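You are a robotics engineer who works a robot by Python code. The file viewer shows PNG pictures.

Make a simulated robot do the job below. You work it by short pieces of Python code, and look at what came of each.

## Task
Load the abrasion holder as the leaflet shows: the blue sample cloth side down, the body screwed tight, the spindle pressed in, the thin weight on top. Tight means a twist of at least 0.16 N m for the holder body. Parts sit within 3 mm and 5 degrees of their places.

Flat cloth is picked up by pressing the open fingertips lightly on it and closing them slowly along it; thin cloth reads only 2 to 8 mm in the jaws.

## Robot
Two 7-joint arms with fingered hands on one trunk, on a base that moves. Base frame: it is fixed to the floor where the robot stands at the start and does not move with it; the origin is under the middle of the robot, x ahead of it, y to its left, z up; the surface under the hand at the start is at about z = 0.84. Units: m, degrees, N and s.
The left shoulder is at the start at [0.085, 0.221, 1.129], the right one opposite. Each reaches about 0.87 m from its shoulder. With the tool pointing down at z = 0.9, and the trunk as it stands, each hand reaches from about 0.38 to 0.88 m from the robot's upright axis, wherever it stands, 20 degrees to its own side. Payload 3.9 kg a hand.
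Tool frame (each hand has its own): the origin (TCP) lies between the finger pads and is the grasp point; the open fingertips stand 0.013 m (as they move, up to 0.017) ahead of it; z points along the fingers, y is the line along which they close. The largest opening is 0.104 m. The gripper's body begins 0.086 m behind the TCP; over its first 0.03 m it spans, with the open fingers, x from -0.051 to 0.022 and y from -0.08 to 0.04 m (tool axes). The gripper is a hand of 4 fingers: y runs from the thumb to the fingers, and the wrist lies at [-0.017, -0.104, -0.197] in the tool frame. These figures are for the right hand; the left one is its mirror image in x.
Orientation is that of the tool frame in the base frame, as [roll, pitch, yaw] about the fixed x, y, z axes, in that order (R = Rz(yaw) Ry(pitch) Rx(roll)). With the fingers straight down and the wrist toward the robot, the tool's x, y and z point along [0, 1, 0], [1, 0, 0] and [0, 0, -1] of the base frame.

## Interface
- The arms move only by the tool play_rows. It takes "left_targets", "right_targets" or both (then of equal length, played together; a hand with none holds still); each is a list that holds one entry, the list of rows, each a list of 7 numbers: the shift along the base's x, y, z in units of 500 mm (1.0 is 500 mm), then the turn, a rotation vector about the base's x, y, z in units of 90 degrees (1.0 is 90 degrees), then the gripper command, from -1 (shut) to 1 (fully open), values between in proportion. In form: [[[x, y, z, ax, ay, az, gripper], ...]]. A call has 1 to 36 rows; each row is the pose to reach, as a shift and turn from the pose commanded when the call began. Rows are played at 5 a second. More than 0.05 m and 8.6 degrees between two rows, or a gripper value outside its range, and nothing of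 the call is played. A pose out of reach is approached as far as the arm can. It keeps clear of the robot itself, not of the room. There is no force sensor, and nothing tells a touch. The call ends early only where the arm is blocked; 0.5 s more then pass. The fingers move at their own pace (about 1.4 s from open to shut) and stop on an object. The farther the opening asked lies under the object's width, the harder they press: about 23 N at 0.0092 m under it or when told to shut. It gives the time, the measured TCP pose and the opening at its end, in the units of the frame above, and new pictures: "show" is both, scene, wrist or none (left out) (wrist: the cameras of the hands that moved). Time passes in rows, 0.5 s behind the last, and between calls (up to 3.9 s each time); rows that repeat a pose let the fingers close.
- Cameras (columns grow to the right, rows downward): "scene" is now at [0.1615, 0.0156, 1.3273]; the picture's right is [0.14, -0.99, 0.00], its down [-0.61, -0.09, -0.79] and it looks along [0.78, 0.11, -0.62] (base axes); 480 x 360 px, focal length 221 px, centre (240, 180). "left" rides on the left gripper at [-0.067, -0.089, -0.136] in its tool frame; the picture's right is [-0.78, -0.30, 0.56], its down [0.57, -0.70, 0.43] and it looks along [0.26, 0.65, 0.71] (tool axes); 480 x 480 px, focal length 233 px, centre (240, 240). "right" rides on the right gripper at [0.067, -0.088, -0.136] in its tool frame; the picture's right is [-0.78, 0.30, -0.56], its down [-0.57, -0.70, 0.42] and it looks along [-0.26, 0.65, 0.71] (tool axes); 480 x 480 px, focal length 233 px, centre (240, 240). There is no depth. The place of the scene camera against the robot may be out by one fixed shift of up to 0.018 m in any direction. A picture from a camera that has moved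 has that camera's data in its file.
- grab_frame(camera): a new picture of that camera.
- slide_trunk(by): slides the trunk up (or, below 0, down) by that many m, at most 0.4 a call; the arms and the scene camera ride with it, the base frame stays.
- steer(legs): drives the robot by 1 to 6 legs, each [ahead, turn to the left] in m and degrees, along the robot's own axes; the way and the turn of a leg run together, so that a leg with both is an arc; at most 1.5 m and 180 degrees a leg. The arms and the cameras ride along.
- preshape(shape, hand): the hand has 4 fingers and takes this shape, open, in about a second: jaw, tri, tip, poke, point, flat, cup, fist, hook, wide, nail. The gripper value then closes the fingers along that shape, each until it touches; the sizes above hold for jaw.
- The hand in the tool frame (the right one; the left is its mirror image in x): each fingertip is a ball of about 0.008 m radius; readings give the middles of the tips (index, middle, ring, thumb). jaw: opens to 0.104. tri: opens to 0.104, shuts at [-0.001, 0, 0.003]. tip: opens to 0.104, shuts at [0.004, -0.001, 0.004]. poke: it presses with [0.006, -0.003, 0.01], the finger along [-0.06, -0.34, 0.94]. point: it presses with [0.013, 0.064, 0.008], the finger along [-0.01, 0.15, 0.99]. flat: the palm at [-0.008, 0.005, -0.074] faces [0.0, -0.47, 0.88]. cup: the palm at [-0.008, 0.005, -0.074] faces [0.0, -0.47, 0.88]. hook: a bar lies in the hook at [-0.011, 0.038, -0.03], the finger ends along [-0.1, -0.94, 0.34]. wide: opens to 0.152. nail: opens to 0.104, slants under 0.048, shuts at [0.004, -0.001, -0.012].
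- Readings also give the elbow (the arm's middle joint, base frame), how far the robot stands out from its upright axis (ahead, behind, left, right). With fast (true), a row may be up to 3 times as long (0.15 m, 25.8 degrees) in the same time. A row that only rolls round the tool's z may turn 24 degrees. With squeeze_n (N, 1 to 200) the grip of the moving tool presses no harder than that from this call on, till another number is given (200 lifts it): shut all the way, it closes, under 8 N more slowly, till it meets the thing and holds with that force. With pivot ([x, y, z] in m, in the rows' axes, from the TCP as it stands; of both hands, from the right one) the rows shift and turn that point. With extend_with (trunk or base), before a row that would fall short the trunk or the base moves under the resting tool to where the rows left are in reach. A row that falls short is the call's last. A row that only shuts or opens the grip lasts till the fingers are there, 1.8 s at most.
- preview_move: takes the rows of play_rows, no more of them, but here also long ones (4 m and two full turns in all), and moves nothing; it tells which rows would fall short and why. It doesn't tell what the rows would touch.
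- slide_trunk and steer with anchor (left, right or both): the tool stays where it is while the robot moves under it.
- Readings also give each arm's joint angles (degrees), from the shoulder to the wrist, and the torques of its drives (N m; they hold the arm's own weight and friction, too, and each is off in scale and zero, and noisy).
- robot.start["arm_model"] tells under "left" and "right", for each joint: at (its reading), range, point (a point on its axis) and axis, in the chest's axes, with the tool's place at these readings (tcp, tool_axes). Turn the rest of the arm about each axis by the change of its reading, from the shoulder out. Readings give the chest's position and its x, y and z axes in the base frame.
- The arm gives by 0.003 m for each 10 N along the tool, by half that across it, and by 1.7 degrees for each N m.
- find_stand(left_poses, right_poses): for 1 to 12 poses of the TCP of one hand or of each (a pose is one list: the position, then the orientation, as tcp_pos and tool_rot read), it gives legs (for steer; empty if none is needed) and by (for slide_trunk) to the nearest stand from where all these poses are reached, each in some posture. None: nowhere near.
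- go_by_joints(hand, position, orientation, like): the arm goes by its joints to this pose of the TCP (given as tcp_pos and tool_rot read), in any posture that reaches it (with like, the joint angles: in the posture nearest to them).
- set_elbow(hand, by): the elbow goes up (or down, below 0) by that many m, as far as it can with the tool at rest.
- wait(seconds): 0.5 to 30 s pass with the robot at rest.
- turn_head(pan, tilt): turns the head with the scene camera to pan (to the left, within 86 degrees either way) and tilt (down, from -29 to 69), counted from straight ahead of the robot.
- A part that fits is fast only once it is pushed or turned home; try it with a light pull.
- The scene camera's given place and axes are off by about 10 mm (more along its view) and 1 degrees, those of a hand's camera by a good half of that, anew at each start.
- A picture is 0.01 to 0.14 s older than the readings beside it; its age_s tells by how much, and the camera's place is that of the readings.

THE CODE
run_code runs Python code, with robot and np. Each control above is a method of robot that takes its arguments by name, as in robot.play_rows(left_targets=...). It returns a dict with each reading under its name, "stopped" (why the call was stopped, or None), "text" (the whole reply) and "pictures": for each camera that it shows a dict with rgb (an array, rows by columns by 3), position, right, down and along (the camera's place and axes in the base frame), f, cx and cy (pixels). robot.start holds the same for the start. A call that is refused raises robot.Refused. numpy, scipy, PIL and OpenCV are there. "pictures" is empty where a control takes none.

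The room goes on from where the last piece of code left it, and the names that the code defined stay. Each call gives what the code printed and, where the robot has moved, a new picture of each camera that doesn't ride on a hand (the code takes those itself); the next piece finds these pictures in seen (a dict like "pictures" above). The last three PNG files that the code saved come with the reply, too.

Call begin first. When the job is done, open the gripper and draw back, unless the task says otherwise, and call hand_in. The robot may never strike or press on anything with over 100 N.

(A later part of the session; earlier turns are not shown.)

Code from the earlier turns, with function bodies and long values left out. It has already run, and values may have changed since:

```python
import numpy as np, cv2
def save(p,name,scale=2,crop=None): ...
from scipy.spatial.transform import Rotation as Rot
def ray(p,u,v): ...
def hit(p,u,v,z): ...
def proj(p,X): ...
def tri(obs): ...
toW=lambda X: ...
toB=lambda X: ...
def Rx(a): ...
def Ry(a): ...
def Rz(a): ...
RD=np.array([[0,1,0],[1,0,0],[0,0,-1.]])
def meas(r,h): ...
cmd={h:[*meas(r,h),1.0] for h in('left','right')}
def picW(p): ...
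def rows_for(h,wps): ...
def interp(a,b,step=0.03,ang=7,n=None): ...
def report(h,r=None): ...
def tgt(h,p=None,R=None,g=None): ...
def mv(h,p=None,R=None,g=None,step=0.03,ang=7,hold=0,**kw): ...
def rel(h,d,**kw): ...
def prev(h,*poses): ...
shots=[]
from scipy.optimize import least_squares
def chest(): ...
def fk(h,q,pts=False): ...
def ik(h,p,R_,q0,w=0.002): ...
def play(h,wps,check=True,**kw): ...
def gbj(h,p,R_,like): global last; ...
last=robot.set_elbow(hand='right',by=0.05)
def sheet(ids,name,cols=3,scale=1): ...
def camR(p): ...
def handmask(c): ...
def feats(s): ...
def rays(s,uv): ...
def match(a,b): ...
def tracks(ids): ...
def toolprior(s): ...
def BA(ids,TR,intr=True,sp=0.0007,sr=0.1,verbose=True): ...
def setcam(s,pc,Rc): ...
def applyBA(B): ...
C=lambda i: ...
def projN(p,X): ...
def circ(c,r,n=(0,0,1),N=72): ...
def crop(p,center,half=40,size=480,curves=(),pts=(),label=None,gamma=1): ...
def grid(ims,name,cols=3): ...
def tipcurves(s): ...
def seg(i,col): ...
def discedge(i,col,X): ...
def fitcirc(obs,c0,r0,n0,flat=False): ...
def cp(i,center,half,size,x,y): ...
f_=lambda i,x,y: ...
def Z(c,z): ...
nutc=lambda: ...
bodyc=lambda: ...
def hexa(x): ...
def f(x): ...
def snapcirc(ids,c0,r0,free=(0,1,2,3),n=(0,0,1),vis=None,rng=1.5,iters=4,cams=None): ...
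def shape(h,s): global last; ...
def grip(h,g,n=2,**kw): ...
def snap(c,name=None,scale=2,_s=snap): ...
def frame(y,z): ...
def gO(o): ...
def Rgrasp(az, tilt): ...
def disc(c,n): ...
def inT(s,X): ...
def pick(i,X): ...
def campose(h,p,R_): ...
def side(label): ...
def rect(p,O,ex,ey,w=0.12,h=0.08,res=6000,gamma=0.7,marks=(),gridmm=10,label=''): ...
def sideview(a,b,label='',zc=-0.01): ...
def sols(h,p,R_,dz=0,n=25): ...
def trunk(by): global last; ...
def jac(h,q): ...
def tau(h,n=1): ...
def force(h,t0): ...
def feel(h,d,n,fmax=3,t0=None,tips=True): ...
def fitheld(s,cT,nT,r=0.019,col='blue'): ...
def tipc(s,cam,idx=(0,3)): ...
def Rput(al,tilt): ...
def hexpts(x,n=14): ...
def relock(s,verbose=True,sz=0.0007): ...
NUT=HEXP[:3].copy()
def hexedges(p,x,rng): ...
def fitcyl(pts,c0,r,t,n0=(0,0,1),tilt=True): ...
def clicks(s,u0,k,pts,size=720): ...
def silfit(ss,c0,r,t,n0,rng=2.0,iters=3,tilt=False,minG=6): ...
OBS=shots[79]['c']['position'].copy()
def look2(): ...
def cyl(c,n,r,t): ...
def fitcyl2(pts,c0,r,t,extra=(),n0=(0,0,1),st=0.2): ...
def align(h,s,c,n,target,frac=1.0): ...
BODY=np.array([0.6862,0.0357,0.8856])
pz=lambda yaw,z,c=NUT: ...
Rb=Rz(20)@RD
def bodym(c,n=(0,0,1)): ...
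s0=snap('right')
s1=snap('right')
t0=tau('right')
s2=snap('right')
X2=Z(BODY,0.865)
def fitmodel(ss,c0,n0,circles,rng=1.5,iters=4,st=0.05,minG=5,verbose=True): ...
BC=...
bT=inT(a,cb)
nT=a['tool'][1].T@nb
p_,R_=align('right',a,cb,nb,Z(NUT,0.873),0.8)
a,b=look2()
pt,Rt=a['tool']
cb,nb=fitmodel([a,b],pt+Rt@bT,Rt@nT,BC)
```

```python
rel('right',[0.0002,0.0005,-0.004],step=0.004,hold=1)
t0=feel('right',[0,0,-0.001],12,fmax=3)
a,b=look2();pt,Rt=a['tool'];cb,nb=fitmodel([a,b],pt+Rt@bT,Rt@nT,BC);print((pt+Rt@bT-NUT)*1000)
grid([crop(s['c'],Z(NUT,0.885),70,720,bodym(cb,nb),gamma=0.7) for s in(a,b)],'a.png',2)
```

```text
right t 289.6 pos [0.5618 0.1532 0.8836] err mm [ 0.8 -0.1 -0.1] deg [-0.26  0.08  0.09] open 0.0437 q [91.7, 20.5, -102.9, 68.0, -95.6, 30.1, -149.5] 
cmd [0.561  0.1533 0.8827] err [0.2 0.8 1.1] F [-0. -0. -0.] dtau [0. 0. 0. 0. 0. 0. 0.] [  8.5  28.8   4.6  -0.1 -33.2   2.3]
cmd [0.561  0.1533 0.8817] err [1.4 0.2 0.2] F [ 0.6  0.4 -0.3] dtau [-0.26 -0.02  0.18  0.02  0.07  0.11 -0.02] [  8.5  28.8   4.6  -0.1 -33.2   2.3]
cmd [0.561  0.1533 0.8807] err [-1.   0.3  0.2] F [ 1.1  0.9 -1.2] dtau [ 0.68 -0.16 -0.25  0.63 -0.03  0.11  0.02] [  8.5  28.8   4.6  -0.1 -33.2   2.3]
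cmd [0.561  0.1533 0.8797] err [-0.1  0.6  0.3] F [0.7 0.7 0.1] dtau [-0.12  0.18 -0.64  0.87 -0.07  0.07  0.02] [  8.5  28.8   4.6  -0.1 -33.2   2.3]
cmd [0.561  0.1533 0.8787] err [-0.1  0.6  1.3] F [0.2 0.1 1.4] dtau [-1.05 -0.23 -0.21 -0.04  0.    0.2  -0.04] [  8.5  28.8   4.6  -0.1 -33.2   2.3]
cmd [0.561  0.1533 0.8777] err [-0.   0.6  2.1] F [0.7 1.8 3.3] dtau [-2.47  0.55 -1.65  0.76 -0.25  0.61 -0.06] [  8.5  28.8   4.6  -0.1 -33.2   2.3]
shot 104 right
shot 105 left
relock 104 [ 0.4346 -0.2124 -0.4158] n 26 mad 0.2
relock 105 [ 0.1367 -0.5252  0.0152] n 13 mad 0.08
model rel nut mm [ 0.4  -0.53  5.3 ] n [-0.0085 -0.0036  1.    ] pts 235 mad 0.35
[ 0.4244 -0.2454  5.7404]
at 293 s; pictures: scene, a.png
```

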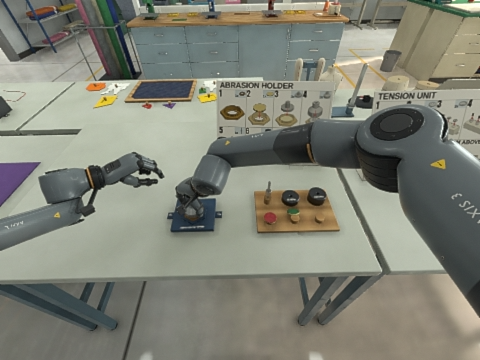

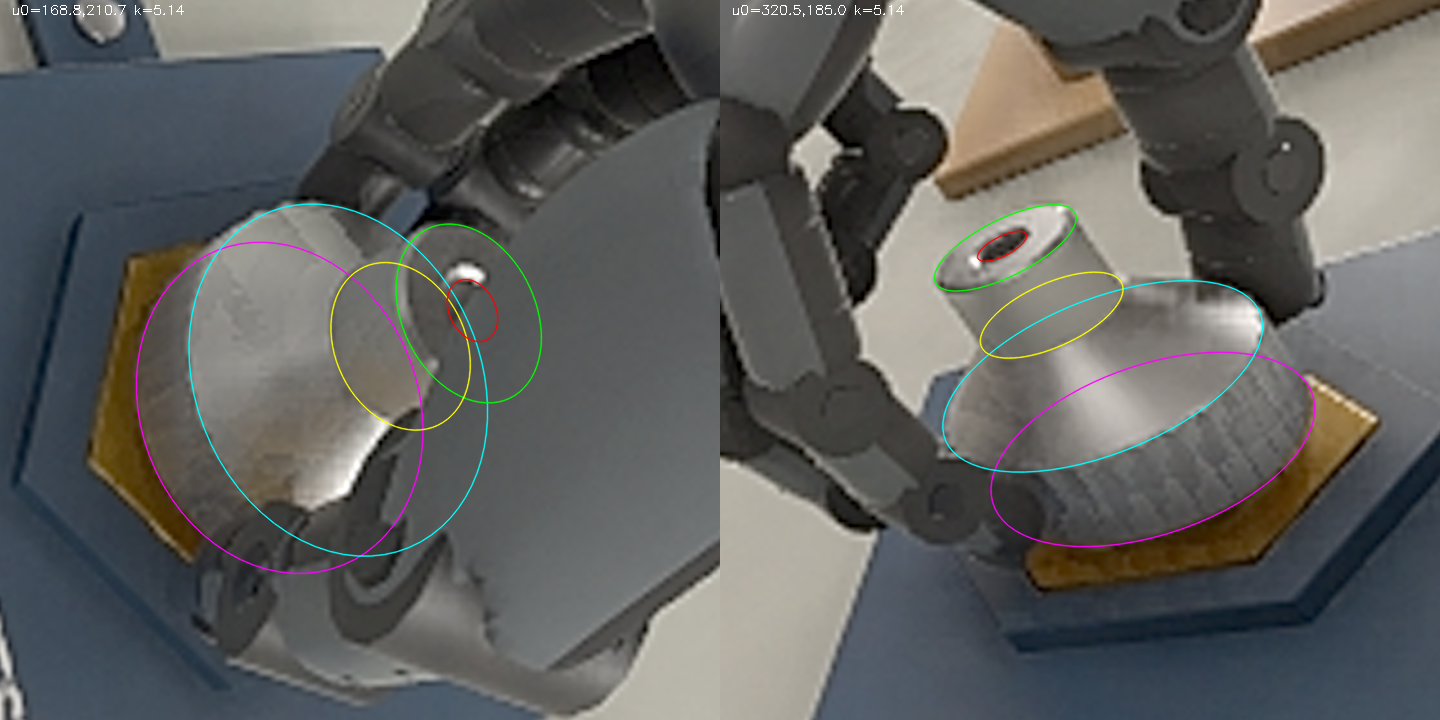

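```python
def wrench(h,t0):
    J=jac(h,last[h+'_joint angles']);d=tau(h)-t0;w=1/np.array([.4,.4,.3,.3,.08,.08,.03])
    A=np.r_[J.T*w[:,None],np.diag([1/4,1/4,1/8,1/.3,1/.3,1/2.])];return -np.linalg.lstsq(A,np.r_[d*w,np.zeros(6)],rcond=None)[0]
def yawof(h): 
    y=cmd[h][1][:,1];return np.degrees(np.arctan2(y[1],y[0]))
def turn(h,deg,dz=0,rate=5,axisT=None,**kw):
    p0,R0_,g=cmd[h];c=p0+R0_@(bT if axisT is None else axisT);n=int(np.ceil(abs(deg)/rate))
    w=[(c+Rz(deg*i/n)@(p0-c)+[0,0,dz*i/n],Rz(deg*i/n)@R0_,g) for i in range(1,n+1)]
    return play(h,w,quiet=True,**kw)
def state(tag=''):
    p,R_=meas(last,'right');e=np.degrees(Rot.from_matrix(R_@cmd['right'][1].T).as_rotvec())
    print(tag,'yaw %.0f'%yawof('right'),'err',np.round((p-cmd['right'][0])*1000,1),np.round(e,2),'tau',tau('right'),'tips',np.round(np.array(last['right_fingertips'])[[0,1,3]].ravel()*1000,1))
def obs():
    b=snap('left');b['c']['position']=OBS.copy();b['p0']=OBS.copy();return b
OBS=shots[101]['c']['position'].copy()
rel('right',[-0.0002,0.0002,0.0005],quiet=True);state()
ims=[]
for k in range(3):
    turn('right',-17,dz=-0.0001);state()
    a,b=look2();cb,nb=fitmodel([a,b],cb,nb,BC);ims+=[crop(s['c'],Z(NUT,0.88),60,480,gamma=0.7) for s in(a,b)]
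grid(ims[::2]+ims[1::2],'a.png',3)
```

```text
yaw 45 err [0.2 0.4 1.5] [-0.12 -0.06  0.1 ] tau [22.11  5.13  6.53 -2.35  0.45 -0.14 -0.06] tips [  8.5  28.8   4.6 -11.2  27.7   3.4  -0.1 -33.2   2.3]
 yaw 28 err [0.1 0.4 1.4] [ 0.19 -0.42 -0.1 ] tau [21.83  4.55  6.24 -2.74  0.28 -0.1  -0.03] tips [  8.5  28.8   4.6 -11.2  27.7   3.4  -0.5 -33.6   2.5]
shot 106 right
shot 107 left
relock 106 [-0.0673 -0.3935 -0.09  ] n 24 mad 0.11
relock 107 [-1.2897  0.5051 -0.026 ] n 16 mad 0.16
model rel nut mm [ 0.31 -0.72  5.29] n [-0.0113 -0.0009  0.9999] pts 233 mad 0.26
 yaw 11 err [0.3 0.3 0.3] [ 0.12 -0.24  0.5 ] tau [21.32  4.63  6.01 -3.22  0.1  -0.08 -0.01] tips [  8.5  28.8   4.6 -11.2  27.7   3.4  -0.5 -33.6   2.5]
shot 108 right
shot 109 left
relock 108 [ 0.0849 -1.0626 -0.0277] n 29 mad 0.13
relock 109 [-0.7283  0.0654 -0.0142] n 18 mad 0.14
model rel nut mm [ 0.2  -0.78  5.23] n [-0.0038 -0.0044  1.    ] pts 227 mad 0.37
 yaw -6 err [ 0.4 -0.1  0.6] [-0.05 -0.26 -0.  ] tau [21.76  5.39  6.24 -3.99  0.15  0.04  0.  ] tips [  8.5  28.8   4.6 -11.2  27.7   3.4   1.  -33.4   3.3]
shot 110 right
shot 111 left
relock 110 [-0.155  -1.3381  0.1118] n 25 mad 0.13
relock 111 [-0.1889 -0.7818 -0.0091] n 27 mad 0.16
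model rel nut mm [-0.03 -0.61  5.14] n [0.0028 0.0048 1.    ] pts 222 mad 0.32
at 296 s; pictures: scene, a.png
```

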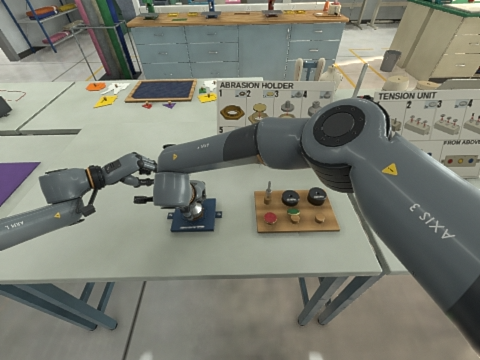

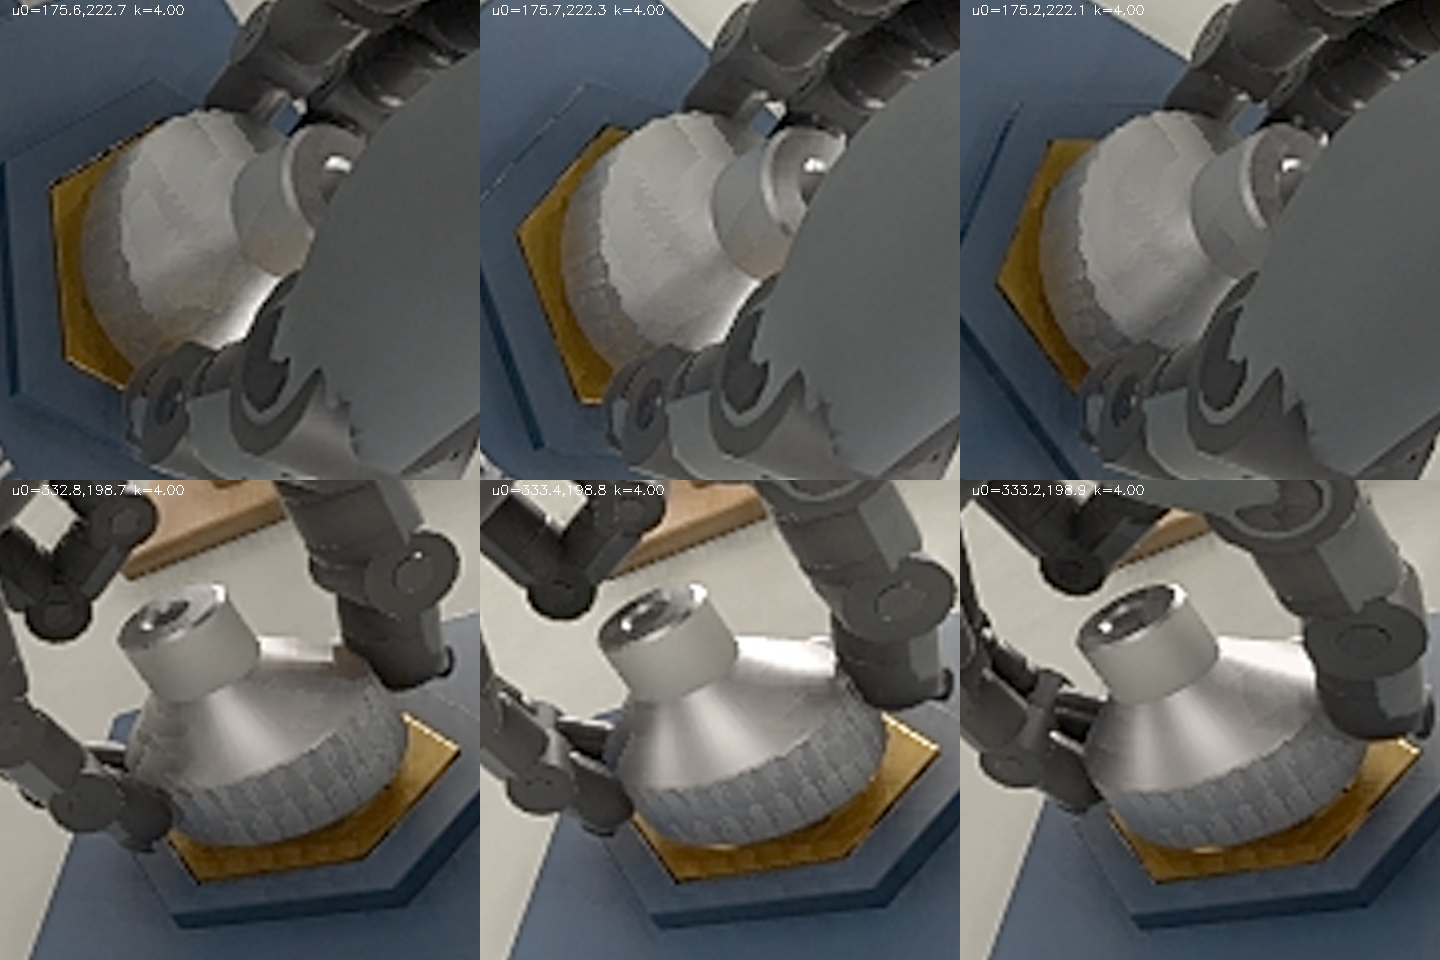

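```python
import io,contextlib
def quietly(f,*a,**k):
    with contextlib.redirect_stdout(io.StringIO()): return f(*a,**k)
def height():
    global cb,nb
    a,b=quietly(look2);cb,nb=fitmodel([a,b],cb,nb,BC,st=0.01);return a,b
def stroke(sq=10,y0=47,y1=-8,press=0.0008,parts=1):
    quietly(grip,'right',gO(0.062),n=2)
    turn('right',y0-yawof('right'),dz=press,rate=8)
    quietly(grip,'right',-1,n=2,squeeze_n=sq);state('grip')
    rel('right',[0,0,-press],quiet=True)
    for k in range(parts):
        turn('right',(y1-y0)/parts,rate=5);state('turn')
    return height()
for k in range(4):
    a,b=stroke()
grid([crop(s['c'],Z(NUT,0.88),60,600,gamma=0.7) for s in(a,b)],'a.png',2)
```

```text
grip yaw 47 err [-0.8  0.8  0.5] [ 0.24 -0.12  0.1 ] tau [23.34  5.44  7.61 -2.7   0.66 -0.42 -0.06] tips [  9.5  29.9   3.9 -10.8  29.5   3.6   0.8 -32.3   3.6]
turn yaw -8 err [-0.3  1.   0.9] [ 0.14 -0.28  0.1 ] tau [21.89  4.95  6.31 -3.23  0.35  0.28 -0.05] tips [  9.   28.8   4.1 -10.8  29.5   3.6  -0.2 -32.8   2.3]
model rel nut mm [ 0.23 -0.61  4.96] n [-0.0054  0.0031  1.    ] pts 224 mad 0.34
grip yaw 47 err [0.5 0.1 0.2] [-0.18 -0.14 -0.21] tau [23.99  4.85  8.12 -2.3   0.71 -0.89 -0.01] tips [ 10.2  29.2   3.7 -11.1  28.6   4.8  -0.4 -31.5   3.6]
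turn yaw -8 err [-0.6 -2.1  1.1] [ 0.08  0.03 -0.01] tau [21.96  4.46  6.66 -3.35  0.54 -0.14 -0.01] tips [ 10.2  29.2   3.7 -11.7  27.9   3.9  -0.4 -31.5   3.6]
model rel nut mm [ 0.06 -0.51  4.76] n [-0.0019  0.0015  1.    ] pts 230 mad 0.33
grip yaw 47 err [-0.2  0.5 -1.4] [ 0.03 -0.06 -0.11] tau [23.47  4.54  7.77 -2.26  0.83 -0.45 -0.05] tips [  9.2  30.1   4.  -10.9  29.2   3.9   0.1 -31.9   3.1]
turn yaw -8 err [ 0.3  0.5 -0.1] [-0.26 -0.23 -0.1 ] tau [21.39  5.3   6.3  -4.32  0.27 -0.03 -0.05] tips [  9.4  29.3   3.1 -10.7  27.6   4.1  -0.3 -32.4   3.7]
model rel nut mm [ 0.03 -0.45  4.64] n [-0.0016  0.0021  1.    ] pts 226 mad 0.29
grip yaw 47 err [ 1.3 -0.4 -0.8] [-0.33  0.14 -0.11] tau [23.55  4.86  7.93 -2.89  0.69 -0.81 -0.02] tips [  8.6  30.3   3.6 -11.4  28.6   4.3   0.2 -33.    2.9]
turn yaw -8 err [ 1.  -0.6 -0.4] [0.19 0.11 0.09] tau [21.91  5.51  6.84 -4.76  0.02 -0.37  0.05] tips [  9.5  28.8   4.2 -11.4  28.6   4.3   0.2 -33.    2.9]
model rel nut mm [-0.06 -0.53  4.23] n [-0.0006  0.0013  1.    ] pts 234 mad 0.39
at 329 s; pictures: scene, a.png
```

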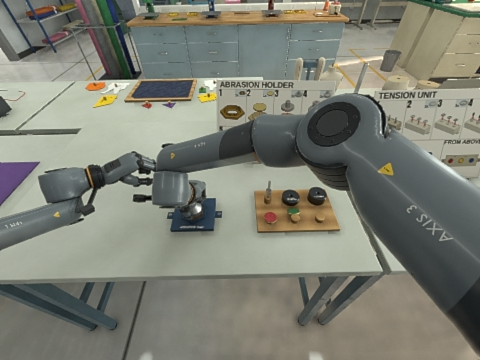

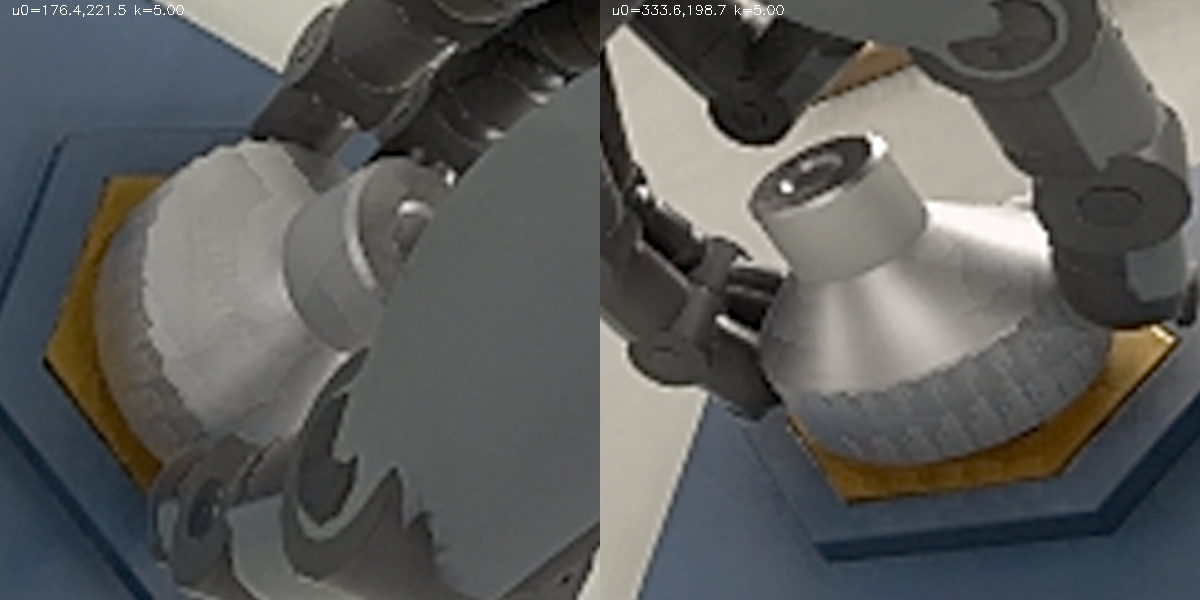

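```python
def twist():
    t=np.array(last['right_fingertips']);return ((t[0,0]+t[1,0])/2-t[3,0])*1000
def stroke(sq=10,y0=47,y1=-8,press=0.0006,parts=1,dz=-0.00023):
    quietly(grip,'right',gO(0.062),n=2)
    turn('right',y0-yawof('right'),dz=press,rate=8)
    quietly(grip,'right',-1,n=2,squeeze_n=sq);w0=twist()
    rel('right',[0,0,-press],quiet=True)
    for k in range(parts):
        turn('right',(y1-y0)/parts,rate=5,dz=dz/parts);state('turn')
    print('   twist mm',round(w0,1),'->',round(twist(),1))
    return height()
for k in range(7):
    a,b=stroke()
    if abs(twist()+1)>2.0 or abs(tau('right')[6])>0.15: break
grid([crop(s['c'],Z(NUT,0.88),60,600,gamma=0.7) for s in(a,b)],'a.png',2)
```

```text
turn yaw -8 err [0.6 0.3 0.3] [-0.23 -0.03 -0.01] tau [21.07  7.82  3.62 -4.04 -0.05  1.5  -0.14] tips [  8.1  29.    4.1 -10.9  29.3   4.3  -1.3 -32.1   2.3]
   twist mm -1.6 -> -0.1
model rel nut mm [ 0.15 -0.48  4.09] n [-0.0006  0.0011  1.    ] pts 231 mad 0.34
turn yaw -8 err [0.9 0.5 0.2] [ 0.08  0.03 -0.01] tau [21.58  6.3   5.76 -5.4  -0.01  0.18  0.  ] tips [  9.1  30.2   3.8 -11.3  28.9   3.7   0.3 -31.8   3.1]
   twist mm -0.9 -> -1.4
model rel nut mm [ 0.1  -0.44  3.69] n [-0.0007 -0.0058  1.    ] pts 227 mad 0.43
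turn yaw -8 err [0.8 0.1 0.6] [-0.23 -0.03  0.19] tau [21.73  6.35  5.88 -4.81  0.36  0.45 -0.08] tips [  9.7  29.7   4.3 -11.2  29.1   4.3   0.4 -32.    3.9]
   twist mm -1.1 -> -1.1
model rel nut mm [ 0.   -0.43  3.69] n [-0.0014 -0.0064  1.    ] pts 226 mad 0.4
turn yaw -8 err [0.8 0.4 0.6] [0.01 0.24 0.09] tau [21.82  6.46  5.45 -5.63 -0.01  0.12  0.01] tips [ 10.5  29.9   3.  -10.6  29.4   4.2  -1.8 -31.8   2.7]
   twist mm 0.2 -> 1.8
model rel nut mm [ 0.22 -0.56  3.2 ] n [-0.0022 -0.0062  1.    ] pts 244 mad 0.37
at 362 s; pictures: scene, a.png
```

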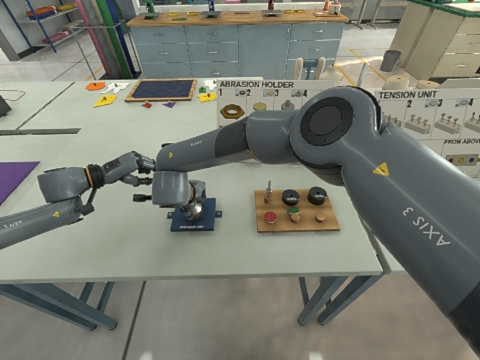

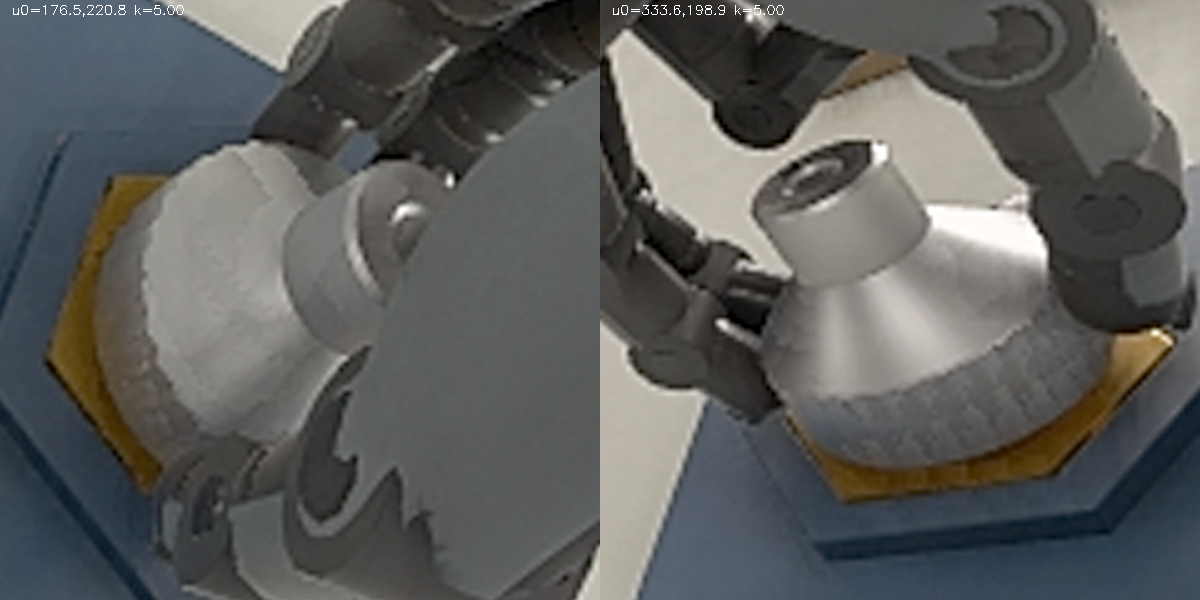

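```python
print(last['right_joint angles'],toW(last['right_elbow']),last['chest position'])
for k in range(5):
    a,b=stroke()
    if abs(twist()+1)>3.5 or abs(tau('right')[6])>0.2: break
print(last['right_joint angles'])
grid([crop(s['c'],Z(NUT,0.88),60,600,gamma=0.7) for s in(a,b)],'a.png',2)
```

```text
[103.6, 3.7, -112.6, 60.6, -100.7, 56.4, -83.3] [ 0.3587 -0.1111  1.2739] [0.1744, 0.3323, 1.2233]
turn yaw -8 err [1.1 0.  1. ] [0.01 0.24 0.09] tau [21.6   5.89  6.03 -5.34  0.19 -0.19  0.01] tips [  8.9  30.5   3.9 -10.9  28.5   3.8   0.7 -32.9   2.6]
   twist mm -1.2 -> -1.7
model rel nut mm [ 0.43 -0.6   3.03] n [-0.0061 -0.0061  1.    ] pts 239 mad 0.36
turn yaw -8 err [ 0.4 -0.7 -0. ] [-0.01  0.14  0.29] tau [20.91  5.96  5.63 -5.26  0.25  0.03  0.02] tips [  9.4  30.2   3.9 -11.3  29.    4.7  -1.  -32.4   3.1]
   twist mm -0.3 -> 0.1
model rel nut mm [ 0.16 -0.41  2.96] n [-0.0033 -0.0037  1.    ] pts 230 mad 0.46
turn yaw -8 err [ 0.2 -0.  -0.5] [0.11 0.22 0.09] tau [21.39  6.51  5.58 -5.95  0.13 -0.05  0.03] tips [  8.8  30.1   4.3 -10.6  29.8   4.3  -0.1 -32.    3.8]
   twist mm -0.1 -> -0.8
model rel nut mm [ 0.06 -0.51  2.53] n [-0.0034 -0.0035  1.    ] pts 233 mad 0.38
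turn yaw -8 err [ 1.1 -0.3  0.7] [-0.03 -0.06 -0.01] tau [21.38  6.43  5.59 -5.89  0.19 -0.12  0.03] tips [ 10.3  29.4   4.2 -11.   28.7   3.5  -0.1 -32.    2.5]
   twist mm -0.6 -> -0.2
model rel nut mm [ 0.18 -0.55  2.39] n [-0.0059 -0.0039  1.    ] pts 230 mad 0.36
turn yaw -8 err [ 0.2 -0.7  0.7] [0.19 0.11 0.09] tau [19.96  6.21  5.21 -4.63  0.4   0.17 -0.06] tips [  9.8  29.8   3.6 -11.5  28.5   3.   -1.3 -31.7   3.3]
   twist mm 0.1 -> 0.4
model rel nut mm [ 0.24 -0.57  1.92] n [-0.0052 -0.0095  0.9999] pts 239 mad 0.38
[106.1, 2.9, -115.5, 60.8, -97.0, 54.6, -83.0]
at 403 s; pictures: scene, a.png
```

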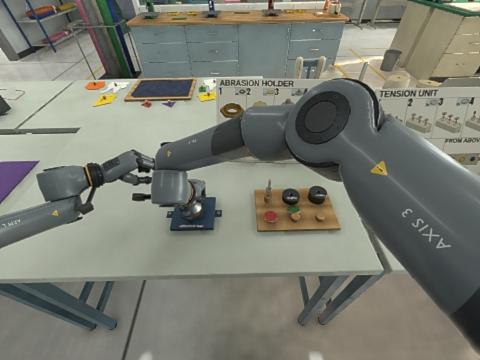

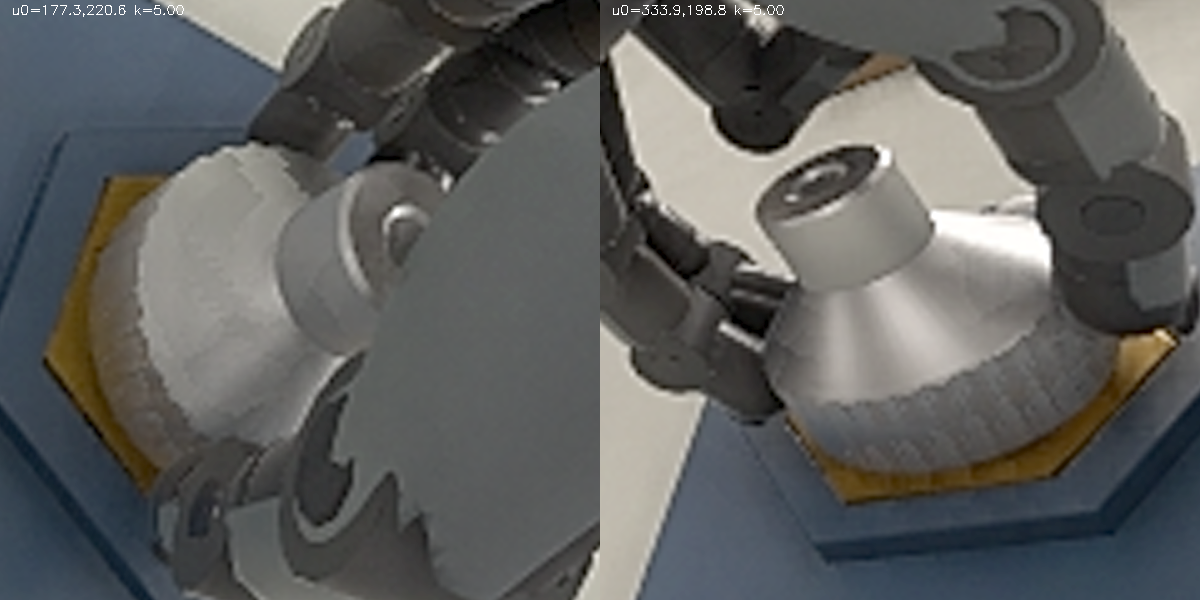

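```python
for k in range(4):
    a,b=stroke(parts=2)
    if abs(twist()+0.5)>3 or abs(tau('right')[6])>0.2: break
print(last['right_joint angles'])
grid([crop(s['c'],Z(NUT,0.88),60,600,gamma=0.7) for s in(a,b)],'a.png',2)
```

```text
turn yaw 20 err [-0.2 -0.5 -0.5] [-0.13 -0.01 -0.01] tau [22.68  5.71  6.32 -4.68  0.49 -0.39  0.03] tips [ 10.5  30.1   4.4 -10.7  28.3   4.1   0.6 -32.1   2.9]
turn yaw -8 err [-0.5 -0.2 -0.6] [ 0.06 -0.07 -0.11] tau [21.76  6.93  4.25 -5.71  0.05  0.61 -0.05] tips [ 10.5  30.1   4.4 -10.7  28.3   4.1  -0.8 -31.7   3.7]
   twist mm -0.7 -> 0.7
model rel nut mm [ 0.34 -0.72  1.65] n [-0.0039 -0.0085  1.    ] pts 239 mad 0.37
turn yaw 20 err [-0.2  0.2 -0.4] [ 0.37  0.07 -0.11] tau [22.56  7.4   4.28 -6.03 -0.18  0.75 -0.11] tips [  8.6  30.    3.5 -11.4  28.5   4.3  -0.5 -32.5   2.9]
turn yaw -8 err [-0.   0.6 -0.3] [-0.26 -0.23 -0.2 ] tau [21.08  8.53  3.54 -6.31 -0.33  1.14 -0.11] tips [  8.9  29.3   3.9 -11.4  28.5   4.3  -1.  -33.5   2.5]
   twist mm -1.9 -> -0.3
model rel nut mm [ 0.34 -0.53  1.85] n [-0.0044 -0.0054  1.    ] pts 234 mad 0.35
turn yaw 20 err [1.3 0.4 1.3] [ 0.03 -0.16  0.1 ] tau [21.53  7.33  4.26 -4.21  0.11  0.71 -0.09] tips [  8.5  29.3   4.4 -11.2  29.4   4.5  -1.4 -32.8   2.2]
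turn yaw -8 err [1.6 0.1 1.3] [ 0.16 -0.09  0.09] tau [20.18  6.65  4.59 -4.98  0.3   0.56 -0.05] tips [  8.5  29.3   4.4 -11.2  29.4   4.5  -1.4 -32.8   2.2]
   twist mm -1.7 -> 0.1
model rel nut mm [ 0.19 -0.86  1.4 ] n [-0.0051 -0.0042  1.    ] pts 230 mad 0.43
turn yaw 20 err [-0.3  0.8  1.3] [ 0.19 -0.   -0.21] tau [22.65  6.75  4.99 -4.76  0.04  0.22 -0.06] tips [  9.8  30.1   4.1 -11.7  30.    4.2   0.1 -32.7   3.4]
turn yaw -8 err [-0.1  1.2  1.2] [0.18 0.01 0.09] tau [21.32  6.74  5.03 -5.77 -0.05  0.2  -0.07] tips [  8.9  29.5   3.8 -11.7  30.    4.2   0.1 -32.7   3.4]
   twist mm -1.1 -> -1.5
model rel nut mm [ 0.48 -0.65  1.31] n [-0.0072 -0.0047  1.    ] pts 229 mad 0.37
[105.0, 2.4, -115.3, 60.0, -98.1, 54.7, -82.8]
at 439 s; pictures: scene, a.png
```

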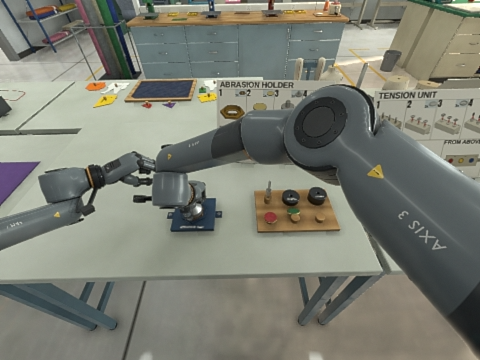

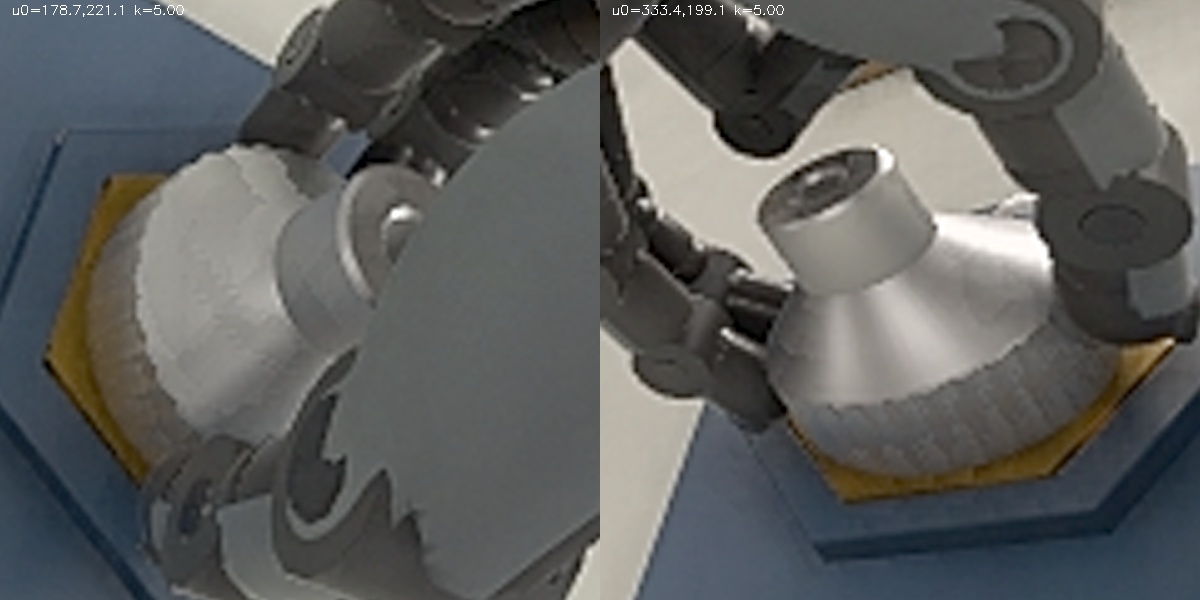

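```python
def knurl(b,c):
    az0=np.degrees(np.arctan2(*(b['c']['position']-c)[[1,0]]));az=np.radians(az0+np.arange(-32,30,0.25));hs=np.linspace(0.003,0.014,12)
    X=np.array([[c+[0.0263*np.cos(t),0.0263*np.sin(t),h] for t in az] for h in hs]);uv=projN(b['c'],X.reshape(-1,3)).reshape(len(hs),-1,2).astype(np.float32)-0.5
    I=cv2.remap(b['rgb'].astype(np.float32).mean(2),uv[...,0],uv[...,1],cv2.INTER_CUBIC).mean(0);I=I-cv2.GaussianBlur(I[None],(0,0),25)[0]
    return az,I*np.hanning(len(I))
az,I=knurl(b,cb);Ns=np.arange(20,80);sp=np.abs(np.exp(-1j*Ns[:,None]*az)@I);print(Ns[np.argsort(-sp)[:8]],np.sort(-sp)[:8])
spt=0
for s in shots[107::2]:
    if s['cam']=='left':
        az,I=knurl(s,cb+[0,0,0.001]);spt=spt+np.abs(np.exp(-1j*Ns[:,None]*az)@I)**2
print(Ns[np.argsort(-spt)[:8]]);NR=int(Ns[spt.argmax()])
def phase():
    b=obs();quietly(relock,b,sz=0.0003);az,I=knurl(b,cb);z=np.exp(-1j*NR*az)@I;return -np.degrees(np.angle(z))/NR,abs(z)
def fine(n,step=-3.0,dz=None):
    ph,_=phase();tot=0;per=360/NR
    for k in range(n):
        turn('right',step,dz=step/360*0.0015 if dz is None else dz)
        p2,am=phase();d=(p2-ph-step/2+per/2)%per-per/2+step/2;ph=p2;tot+=d
        t=tau('right');e=np.degrees(Rot.from_matrix(meas(last,'right')[1]@cmd['right'][1].T).as_rotvec())[2]
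        print('yaw %.0f body step %.1f total %.1f amp %.0f twist %.1f yawerr %.2f t7c %.2f'%(yawof('right'),d,tot,am,twist(),e,t[6]+0.1*t[5]),t[4:])
        if t[6]+0.1*t[5]>0.3 or t[6]+0.1*t[5]<-0.3: break
def regrasp(sq=10,y0=47):
    quietly(grip,'right',gO(0.062),n=2)
    turn('right',y0-yawof('right'),rate=8)
    quietly(grip,'right',-1,n=2,squeeze_n=sq);state('grip')
regrasp();fine(17)
a,b=height()
```

```text
[32 31 33 30 34 29 35 28] [-148.3422 -147.3388 -144.3883 -141.4124 -135.8342 -130.9879 -123.3879 -116.8355]
[32 31 33 30 34 29 35 28]
grip yaw 47 err [-0.3  1.2  1.1] [0.16 0.08 0.09] tau [23.1   6.3   6.94 -3.56  0.57 -0.35 -0.11] tips [ 10.1  29.7   4.4 -10.9  28.8   4.1  -0.2 -32.2   2.6]
shot 146 left
shot 147 left
yaw 44 body step -3.2 total -3.2 amp 210 twist -0.2 yawerr -0.01 t7c -0.08 [ 0.38 -0.05 -0.07]
shot 148 left
yaw 41 body step -2.6 total -5.7 amp 195 twist -0.2 yawerr -0.01 t7c -0.07 [ 0.36 -0.26 -0.04]
shot 149 left
yaw 38 body step -3.1 total -8.8 amp 164 twist -0.2 yawerr 0.09 t7c -0.06 [ 0.31 -0.27 -0.03]
shot 150 left
yaw 35 body step -2.6 total -11.4 amp 174 twist -0.2 yawerr 0.09 t7c -0.03 [ 0.39 -0.37  0.01]
shot 151 left
yaw 32 body step -3.0 total -14.4 amp 180 twist -0.2 yawerr 0.19 t7c -0.09 [ 0.17  0.   -0.09]
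shot 152 left
yaw 29 body step -2.7 total -17.1 amp 169 twist -0.2 yawerr 0.19 t7c -0.05 [ 0.17 -0.06 -0.04]
shot 153 left
yaw 26 body step -3.8 total -20.9 amp 185 twist -0.2 yawerr 0.19 t7c -0.03 [ 0.04  0.11 -0.04]
shot 154 left
yaw 23 body step -2.8 total -23.7 amp 174 twist -0.2 yawerr 0.29 t7c 0.00 [-0.07  0.24 -0.02]
shot 155 left
yaw 20 body step -3.4 total -27.1 amp 176 twist -0.2 yawerr 0.19 t7c -0.01 [-0.17  0.29 -0.04]
shot 156 left
yaw 17 body step -2.6 total -29.7 amp 156 twist -0.2 yawerr 0.29 t7c -0.04 [-0.03  0.27 -0.07]
shot 157 left
yaw 14 body step -2.6 total -32.3 amp 137 twist -0.2 yawerr 0.09 t7c -0.00 [ 0.11  0.09 -0.01]
shot 158 left
yaw 11 body step -3.3 total -35.6 amp 158 twist -0.2 yawerr 0.29 t7c -0.05 [-0.11  0.37 -0.09]
shot 159 left
yaw 8 body step -2.4 total -38.0 amp 163 twist -0.2 yawerr 0.39 t7c -0.01 [ 0.08  0.17 -0.03]
shot 160 left
yaw 5 body step -3.4 total -41.4 amp 145 twist -0.2 yawerr 0.29 t7c -0.03 [ 0.27  0.33 -0.06]
shot 161 left
yaw 2 body step -3.0 total -44.4 amp 144 twist -0.2 yawerr 0.19 t7c -0.00 [ 0.33  0.07 -0.01]
shot 162 left
yaw -1 body step -2.4 total -46.8 amp 144 twist -0.2 yawerr 0.20 t7c -0.02 [ 0.49 -0.06 -0.01]
shot 163 left
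yaw -4 body step -2.9 total -49.6 amp 153 twist -0.2 yawerr 0.30 t7c -0.04 [ 0.59 -0.18 -0.02]
model rel nut mm [ 0.53 -0.68  1.03] n [-0.0062 -0.0073  1.    ] pts 223 mad 0.46
at 453 s; pictures: scene
```

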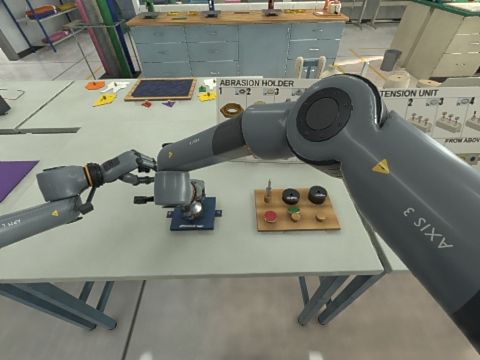

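```python
def fine(n,step=-3.5,stoplag=4,tmax=0.25,verbose=False):
    ph,_=quietly(phase);tot=0;per=360/NR;log=[];hit_=False
    for k in range(n):
        turn('right',step,dz=step/360*0.0015)
        p2,am=quietly(phase);d=(p2-ph-step/2+per/2)%per-per/2+step/2;ph=p2;tot+=d
        t=tau('right');e=np.degrees(Rot.from_matrix(meas(last,'right')[1]@cmd['right'][1].T).as_rotvec())[2];lag=tot-step*(k+1);tc=t[6]+0.1*t[5]
        log.append('yaw %.0f body %.1f lag %.1f twist %.1f yawerr %.2f t7c %.2f '%(yawof('right'),d,lag,twist(),e,tc)+str(t))
        if lag>stoplag or abs(tc+0.03)>tmax: hit_=True;break
    print('\n'.join(log if (verbose or hit_) else log[-1:]));return hit_
for k in range(5):
    regrasp();h_=fine(15);a,b=height()
    if h_: break
grid([crop(s['c'],Z(NUT,0.88),60,600,gamma=0.7) for s in(a,b)],'a.png',2)
```

```text
grip yaw 47 err [ 0.3  0.1 -0.7] [-0.25 -0.21 -0.01] tau [24.26  5.29  7.54 -3.67  0.75 -0.87  0.  ] tips [  9.8  29.8   3.7 -11.6  28.3   3.8   0.1 -32.1   2.8]
yaw -5 body -3.2 lag -0.7 twist -0.6 yawerr 0.29 t7c 0.05 [23.71  7.83  5.91 -6.93 -0.12 -0.34  0.08]
model rel nut mm [ 0.43 -0.45  1.04] n [-0.0042 -0.0063  1.    ] pts 231 mad 0.47
grip yaw 47 err [ 1.2  0.8 -0.7] [ 0.03 -0.06  0.19] tau [24.    6.59  6.82 -4.01  0.53 -0.45 -0.07] tips [  8.   28.9   4.5 -10.9  30.2   4.8   0.7 -33.1   3.3]
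yaw -5 body -2.9 lag 1.1 twist 0.5 yawerr 0.29 t7c 0.00 [22.17  5.97  6.46 -5.02  0.6  -0.25  0.03]
model rel nut mm [ 0.53 -1.05  0.35] n [-0.0035 -0.0001  1.    ] pts 218 mad 0.46
grip yaw 47 err [1.1 1.4 1.3] [ 0.1   0.01 -0.21] tau [24.19  6.38  7.34 -4.41  0.59 -0.71 -0.05] tips [ 10.8  30.1   4.3 -10.3  28.8   4.2   0.1 -32.4   3.1]
yaw -6 body -3.6 lag 0.8 twist 0.4 yawerr 0.09 t7c 0.04 [22.29  7.22  5.11 -6.18  0.13  0.25  0.01]
model rel nut mm [ 0.29 -0.71  0.25] n [ 0.0021 -0.0002  1.    ] pts 211 mad 0.39
grip yaw 47 err [-1.   0.7  1.1] [0.1  0.01 0.09] tau [24.08  5.54  7.73 -3.31  0.84 -0.84 -0.02] tips [  8.5  29.7   4.4 -11.4  28.9   4.4  -0.4 -32.6   2.9]
yaw 44 body -3.9 lag -0.4 twist 0.6 yawerr -0.11 t7c -0.05 [24.07  5.28  7.11 -3.78  0.6  -0.75  0.03]
yaw 40 body -3.1 lag 0.0 twist -0.5 yawerr 0.09 t7c -0.08 [23.87  5.34  6.96 -3.98  0.59 -0.96  0.02]
yaw 36 body -3.5 lag 0.0 twist -1.6 yawerr -0.11 t7c -0.10 [22.86  5.52  6.88 -5.28  0.61 -0.66 -0.03]
yaw 33 body -4.3 lag -0.8 twist -1.6 yawerr 0.09 t7c -0.02 [22.45  5.12  6.17 -4.02  0.69 -0.48  0.03]
yaw 30 body -3.5 lag -0.8 twist -1.9 yawerr -0.11 t7c -0.04 [22.36  4.85  6.15 -3.48  0.69 -0.54  0.01]
yaw 26 body -2.1 lag 0.6 twist -1.5 yawerr 0.10 t7c -0.03 [22.94  6.75  7.   -5.37  0.33 -0.56  0.03]
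yaw 22 body -0.3 lag 3.8 twist 0.2 yawerr 0.60 t7c 0.12 [23.65  7.56  5.78 -4.94  0.48  0.07  0.11]
yaw 19 body 0.8 lag 8.1 twist 0.9 yawerr 0.60 t7c 0.17 [23.46  6.14  6.69 -4.79  0.74 -0.23  0.19]
model rel nut mm [ 0.35 -0.58  0.45] n [-0.0148  0.0001  0.9999] pts 238 mad 0.29
at 506 s; pictures: scene, a.png
```

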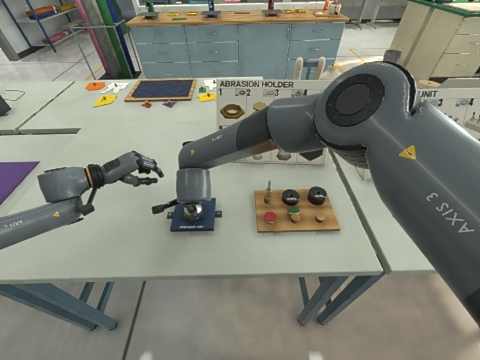

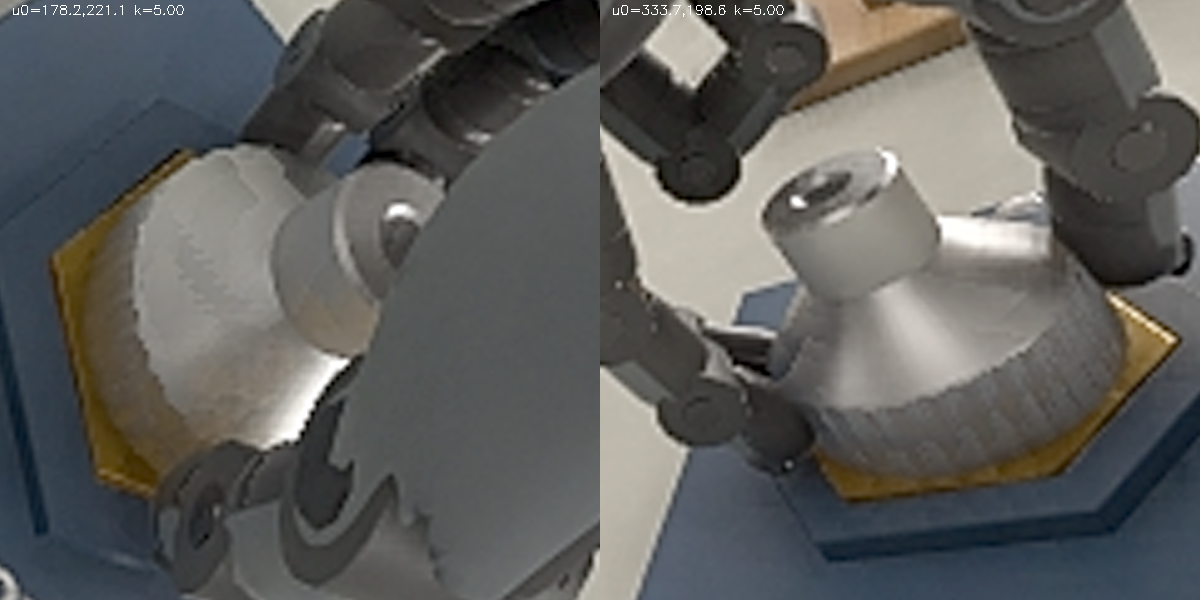

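```python
h_=fine(5,step=-2.5,stoplag=20,tmax=0.36,verbose=True)
state()
```

```text
yaw 16 body -0.5 lag 2.0 twist 0.5 yawerr 0.89 t7c 0.24 [23.07  5.58  7.13 -4.92  1.01 -0.33  0.27]
yaw 14 body 0.2 lag 4.7 twist -4.0 yawerr 0.60 t7c 0.10 [22.53  5.91  7.05 -5.29  0.71 -0.53  0.15]
yaw 12 body 0.1 lag 7.3 twist -4.0 yawerr 0.49 t7c 0.11 [22.45  6.66  5.42 -4.86  0.47  0.37  0.07]
yaw 9 body -0.3 lag 9.5 twist -1.9 yawerr 0.39 t7c 0.20 [21.05  7.54  4.16 -5.35  0.35  1.19  0.08]
yaw 7 body 0.0 lag 12.0 twist -1.9 yawerr 0.79 t7c 0.24 [22.2   7.82  4.18 -5.61  0.37  1.34  0.11]
 yaw 7 err [0.5 2.6 1.8] [-0.14  0.12  0.79] tau [22.2   7.82  4.18 -5.61  0.37  1.34  0.11] tips [  9.1  28.8   3.8 -10.8  29.4   3.9   1.  -32.    3. ]
at 509 s; pictures: scene
```

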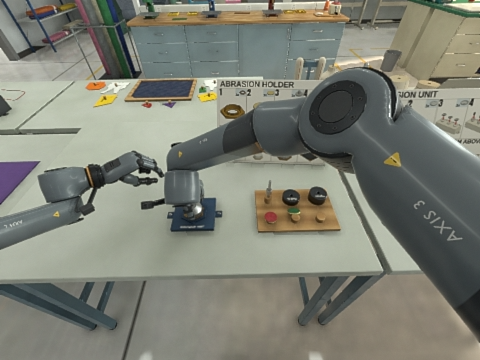

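```python
ph0=quietly(phase)[0]
grip('right',gO(0.066),n=3)
print('knurl change',quietly(phase)[0]-ph0)
rel('right',[0,0,0.06],step=0.015,hold=1)
a,b=look2();cb,nb=fitmodel([a,b],cb,nb,[(h,r,v,'lr') for h,r,v,c in BC],st=0.02)
HB=cb+0.0456*nb;print(HB)
x=snapcirc([a['id'],b['id']],HB,0.0121,rng=1.5);x=snapcirc([a['id'],b['id']],HB,0.0045,rng=1.0)
grid([crop(s['c'],Z(NUT,0.885),55,600,bodym(cb,nb),gamma=0.7) for s in(a,b)],'a.png',2)
def rodm(c,hs,n=(0,0,1)): return [circ(np.array(c)+h*np.array(n),r,n) for h,r in hs]
SPc=np.array([0.6053,-0.0798,0.852])
grid([crop(C(i),Z(SPc,0.905),42,432,rodm(SPc,[(0.0966,0.004),(0.056,0.0095),(0.042,0.0095),(0.0246,0.004),(0.0246,0.011),(0,0.011)]),label=i,gamma=0.8) for i in(5,11,12,13,20,28,61,67)],'b.png',4)
```

```text
g 0.269 open 0.065 [[0.011, 0.0412, 0.0041], [-0.0113, 0.0413, 0.0045], [-0.0303, -0.0066, -0.0541], [-0.0001, -0.0418, 0.0025]]
knurl change 0.02950458264751532
right t 512.3 pos [0.5609 0.1544 0.9361] err mm [0.  1.1 2.2] deg [-0.14  0.12  0.09] open 0.065 q [112.3, 11.7, -113.8, 70.4, -95.1, 47.7, -95.9] 
shot 239 right
shot 240 left
relock 239 [-0.8622 -0.5295 -0.2692] n 40 mad 0.22
relock 240 [-0.1818 -0.7456  0.0225] n 28 mad 0.07
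model rel nut mm [0.2  0.   0.55] n [-0.0123  0.0019  0.9999] pts 421 mad 0.28
[0.5604 0.1537 0.9056]
circle [0.5606 0.1538 0.9053 0.012 ] n 100 mad 0.22
circle [0.56   0.1538 0.9059 0.0043] n 116 mad 0.22
at 512 s; pictures: scene, a.png, b.png
```

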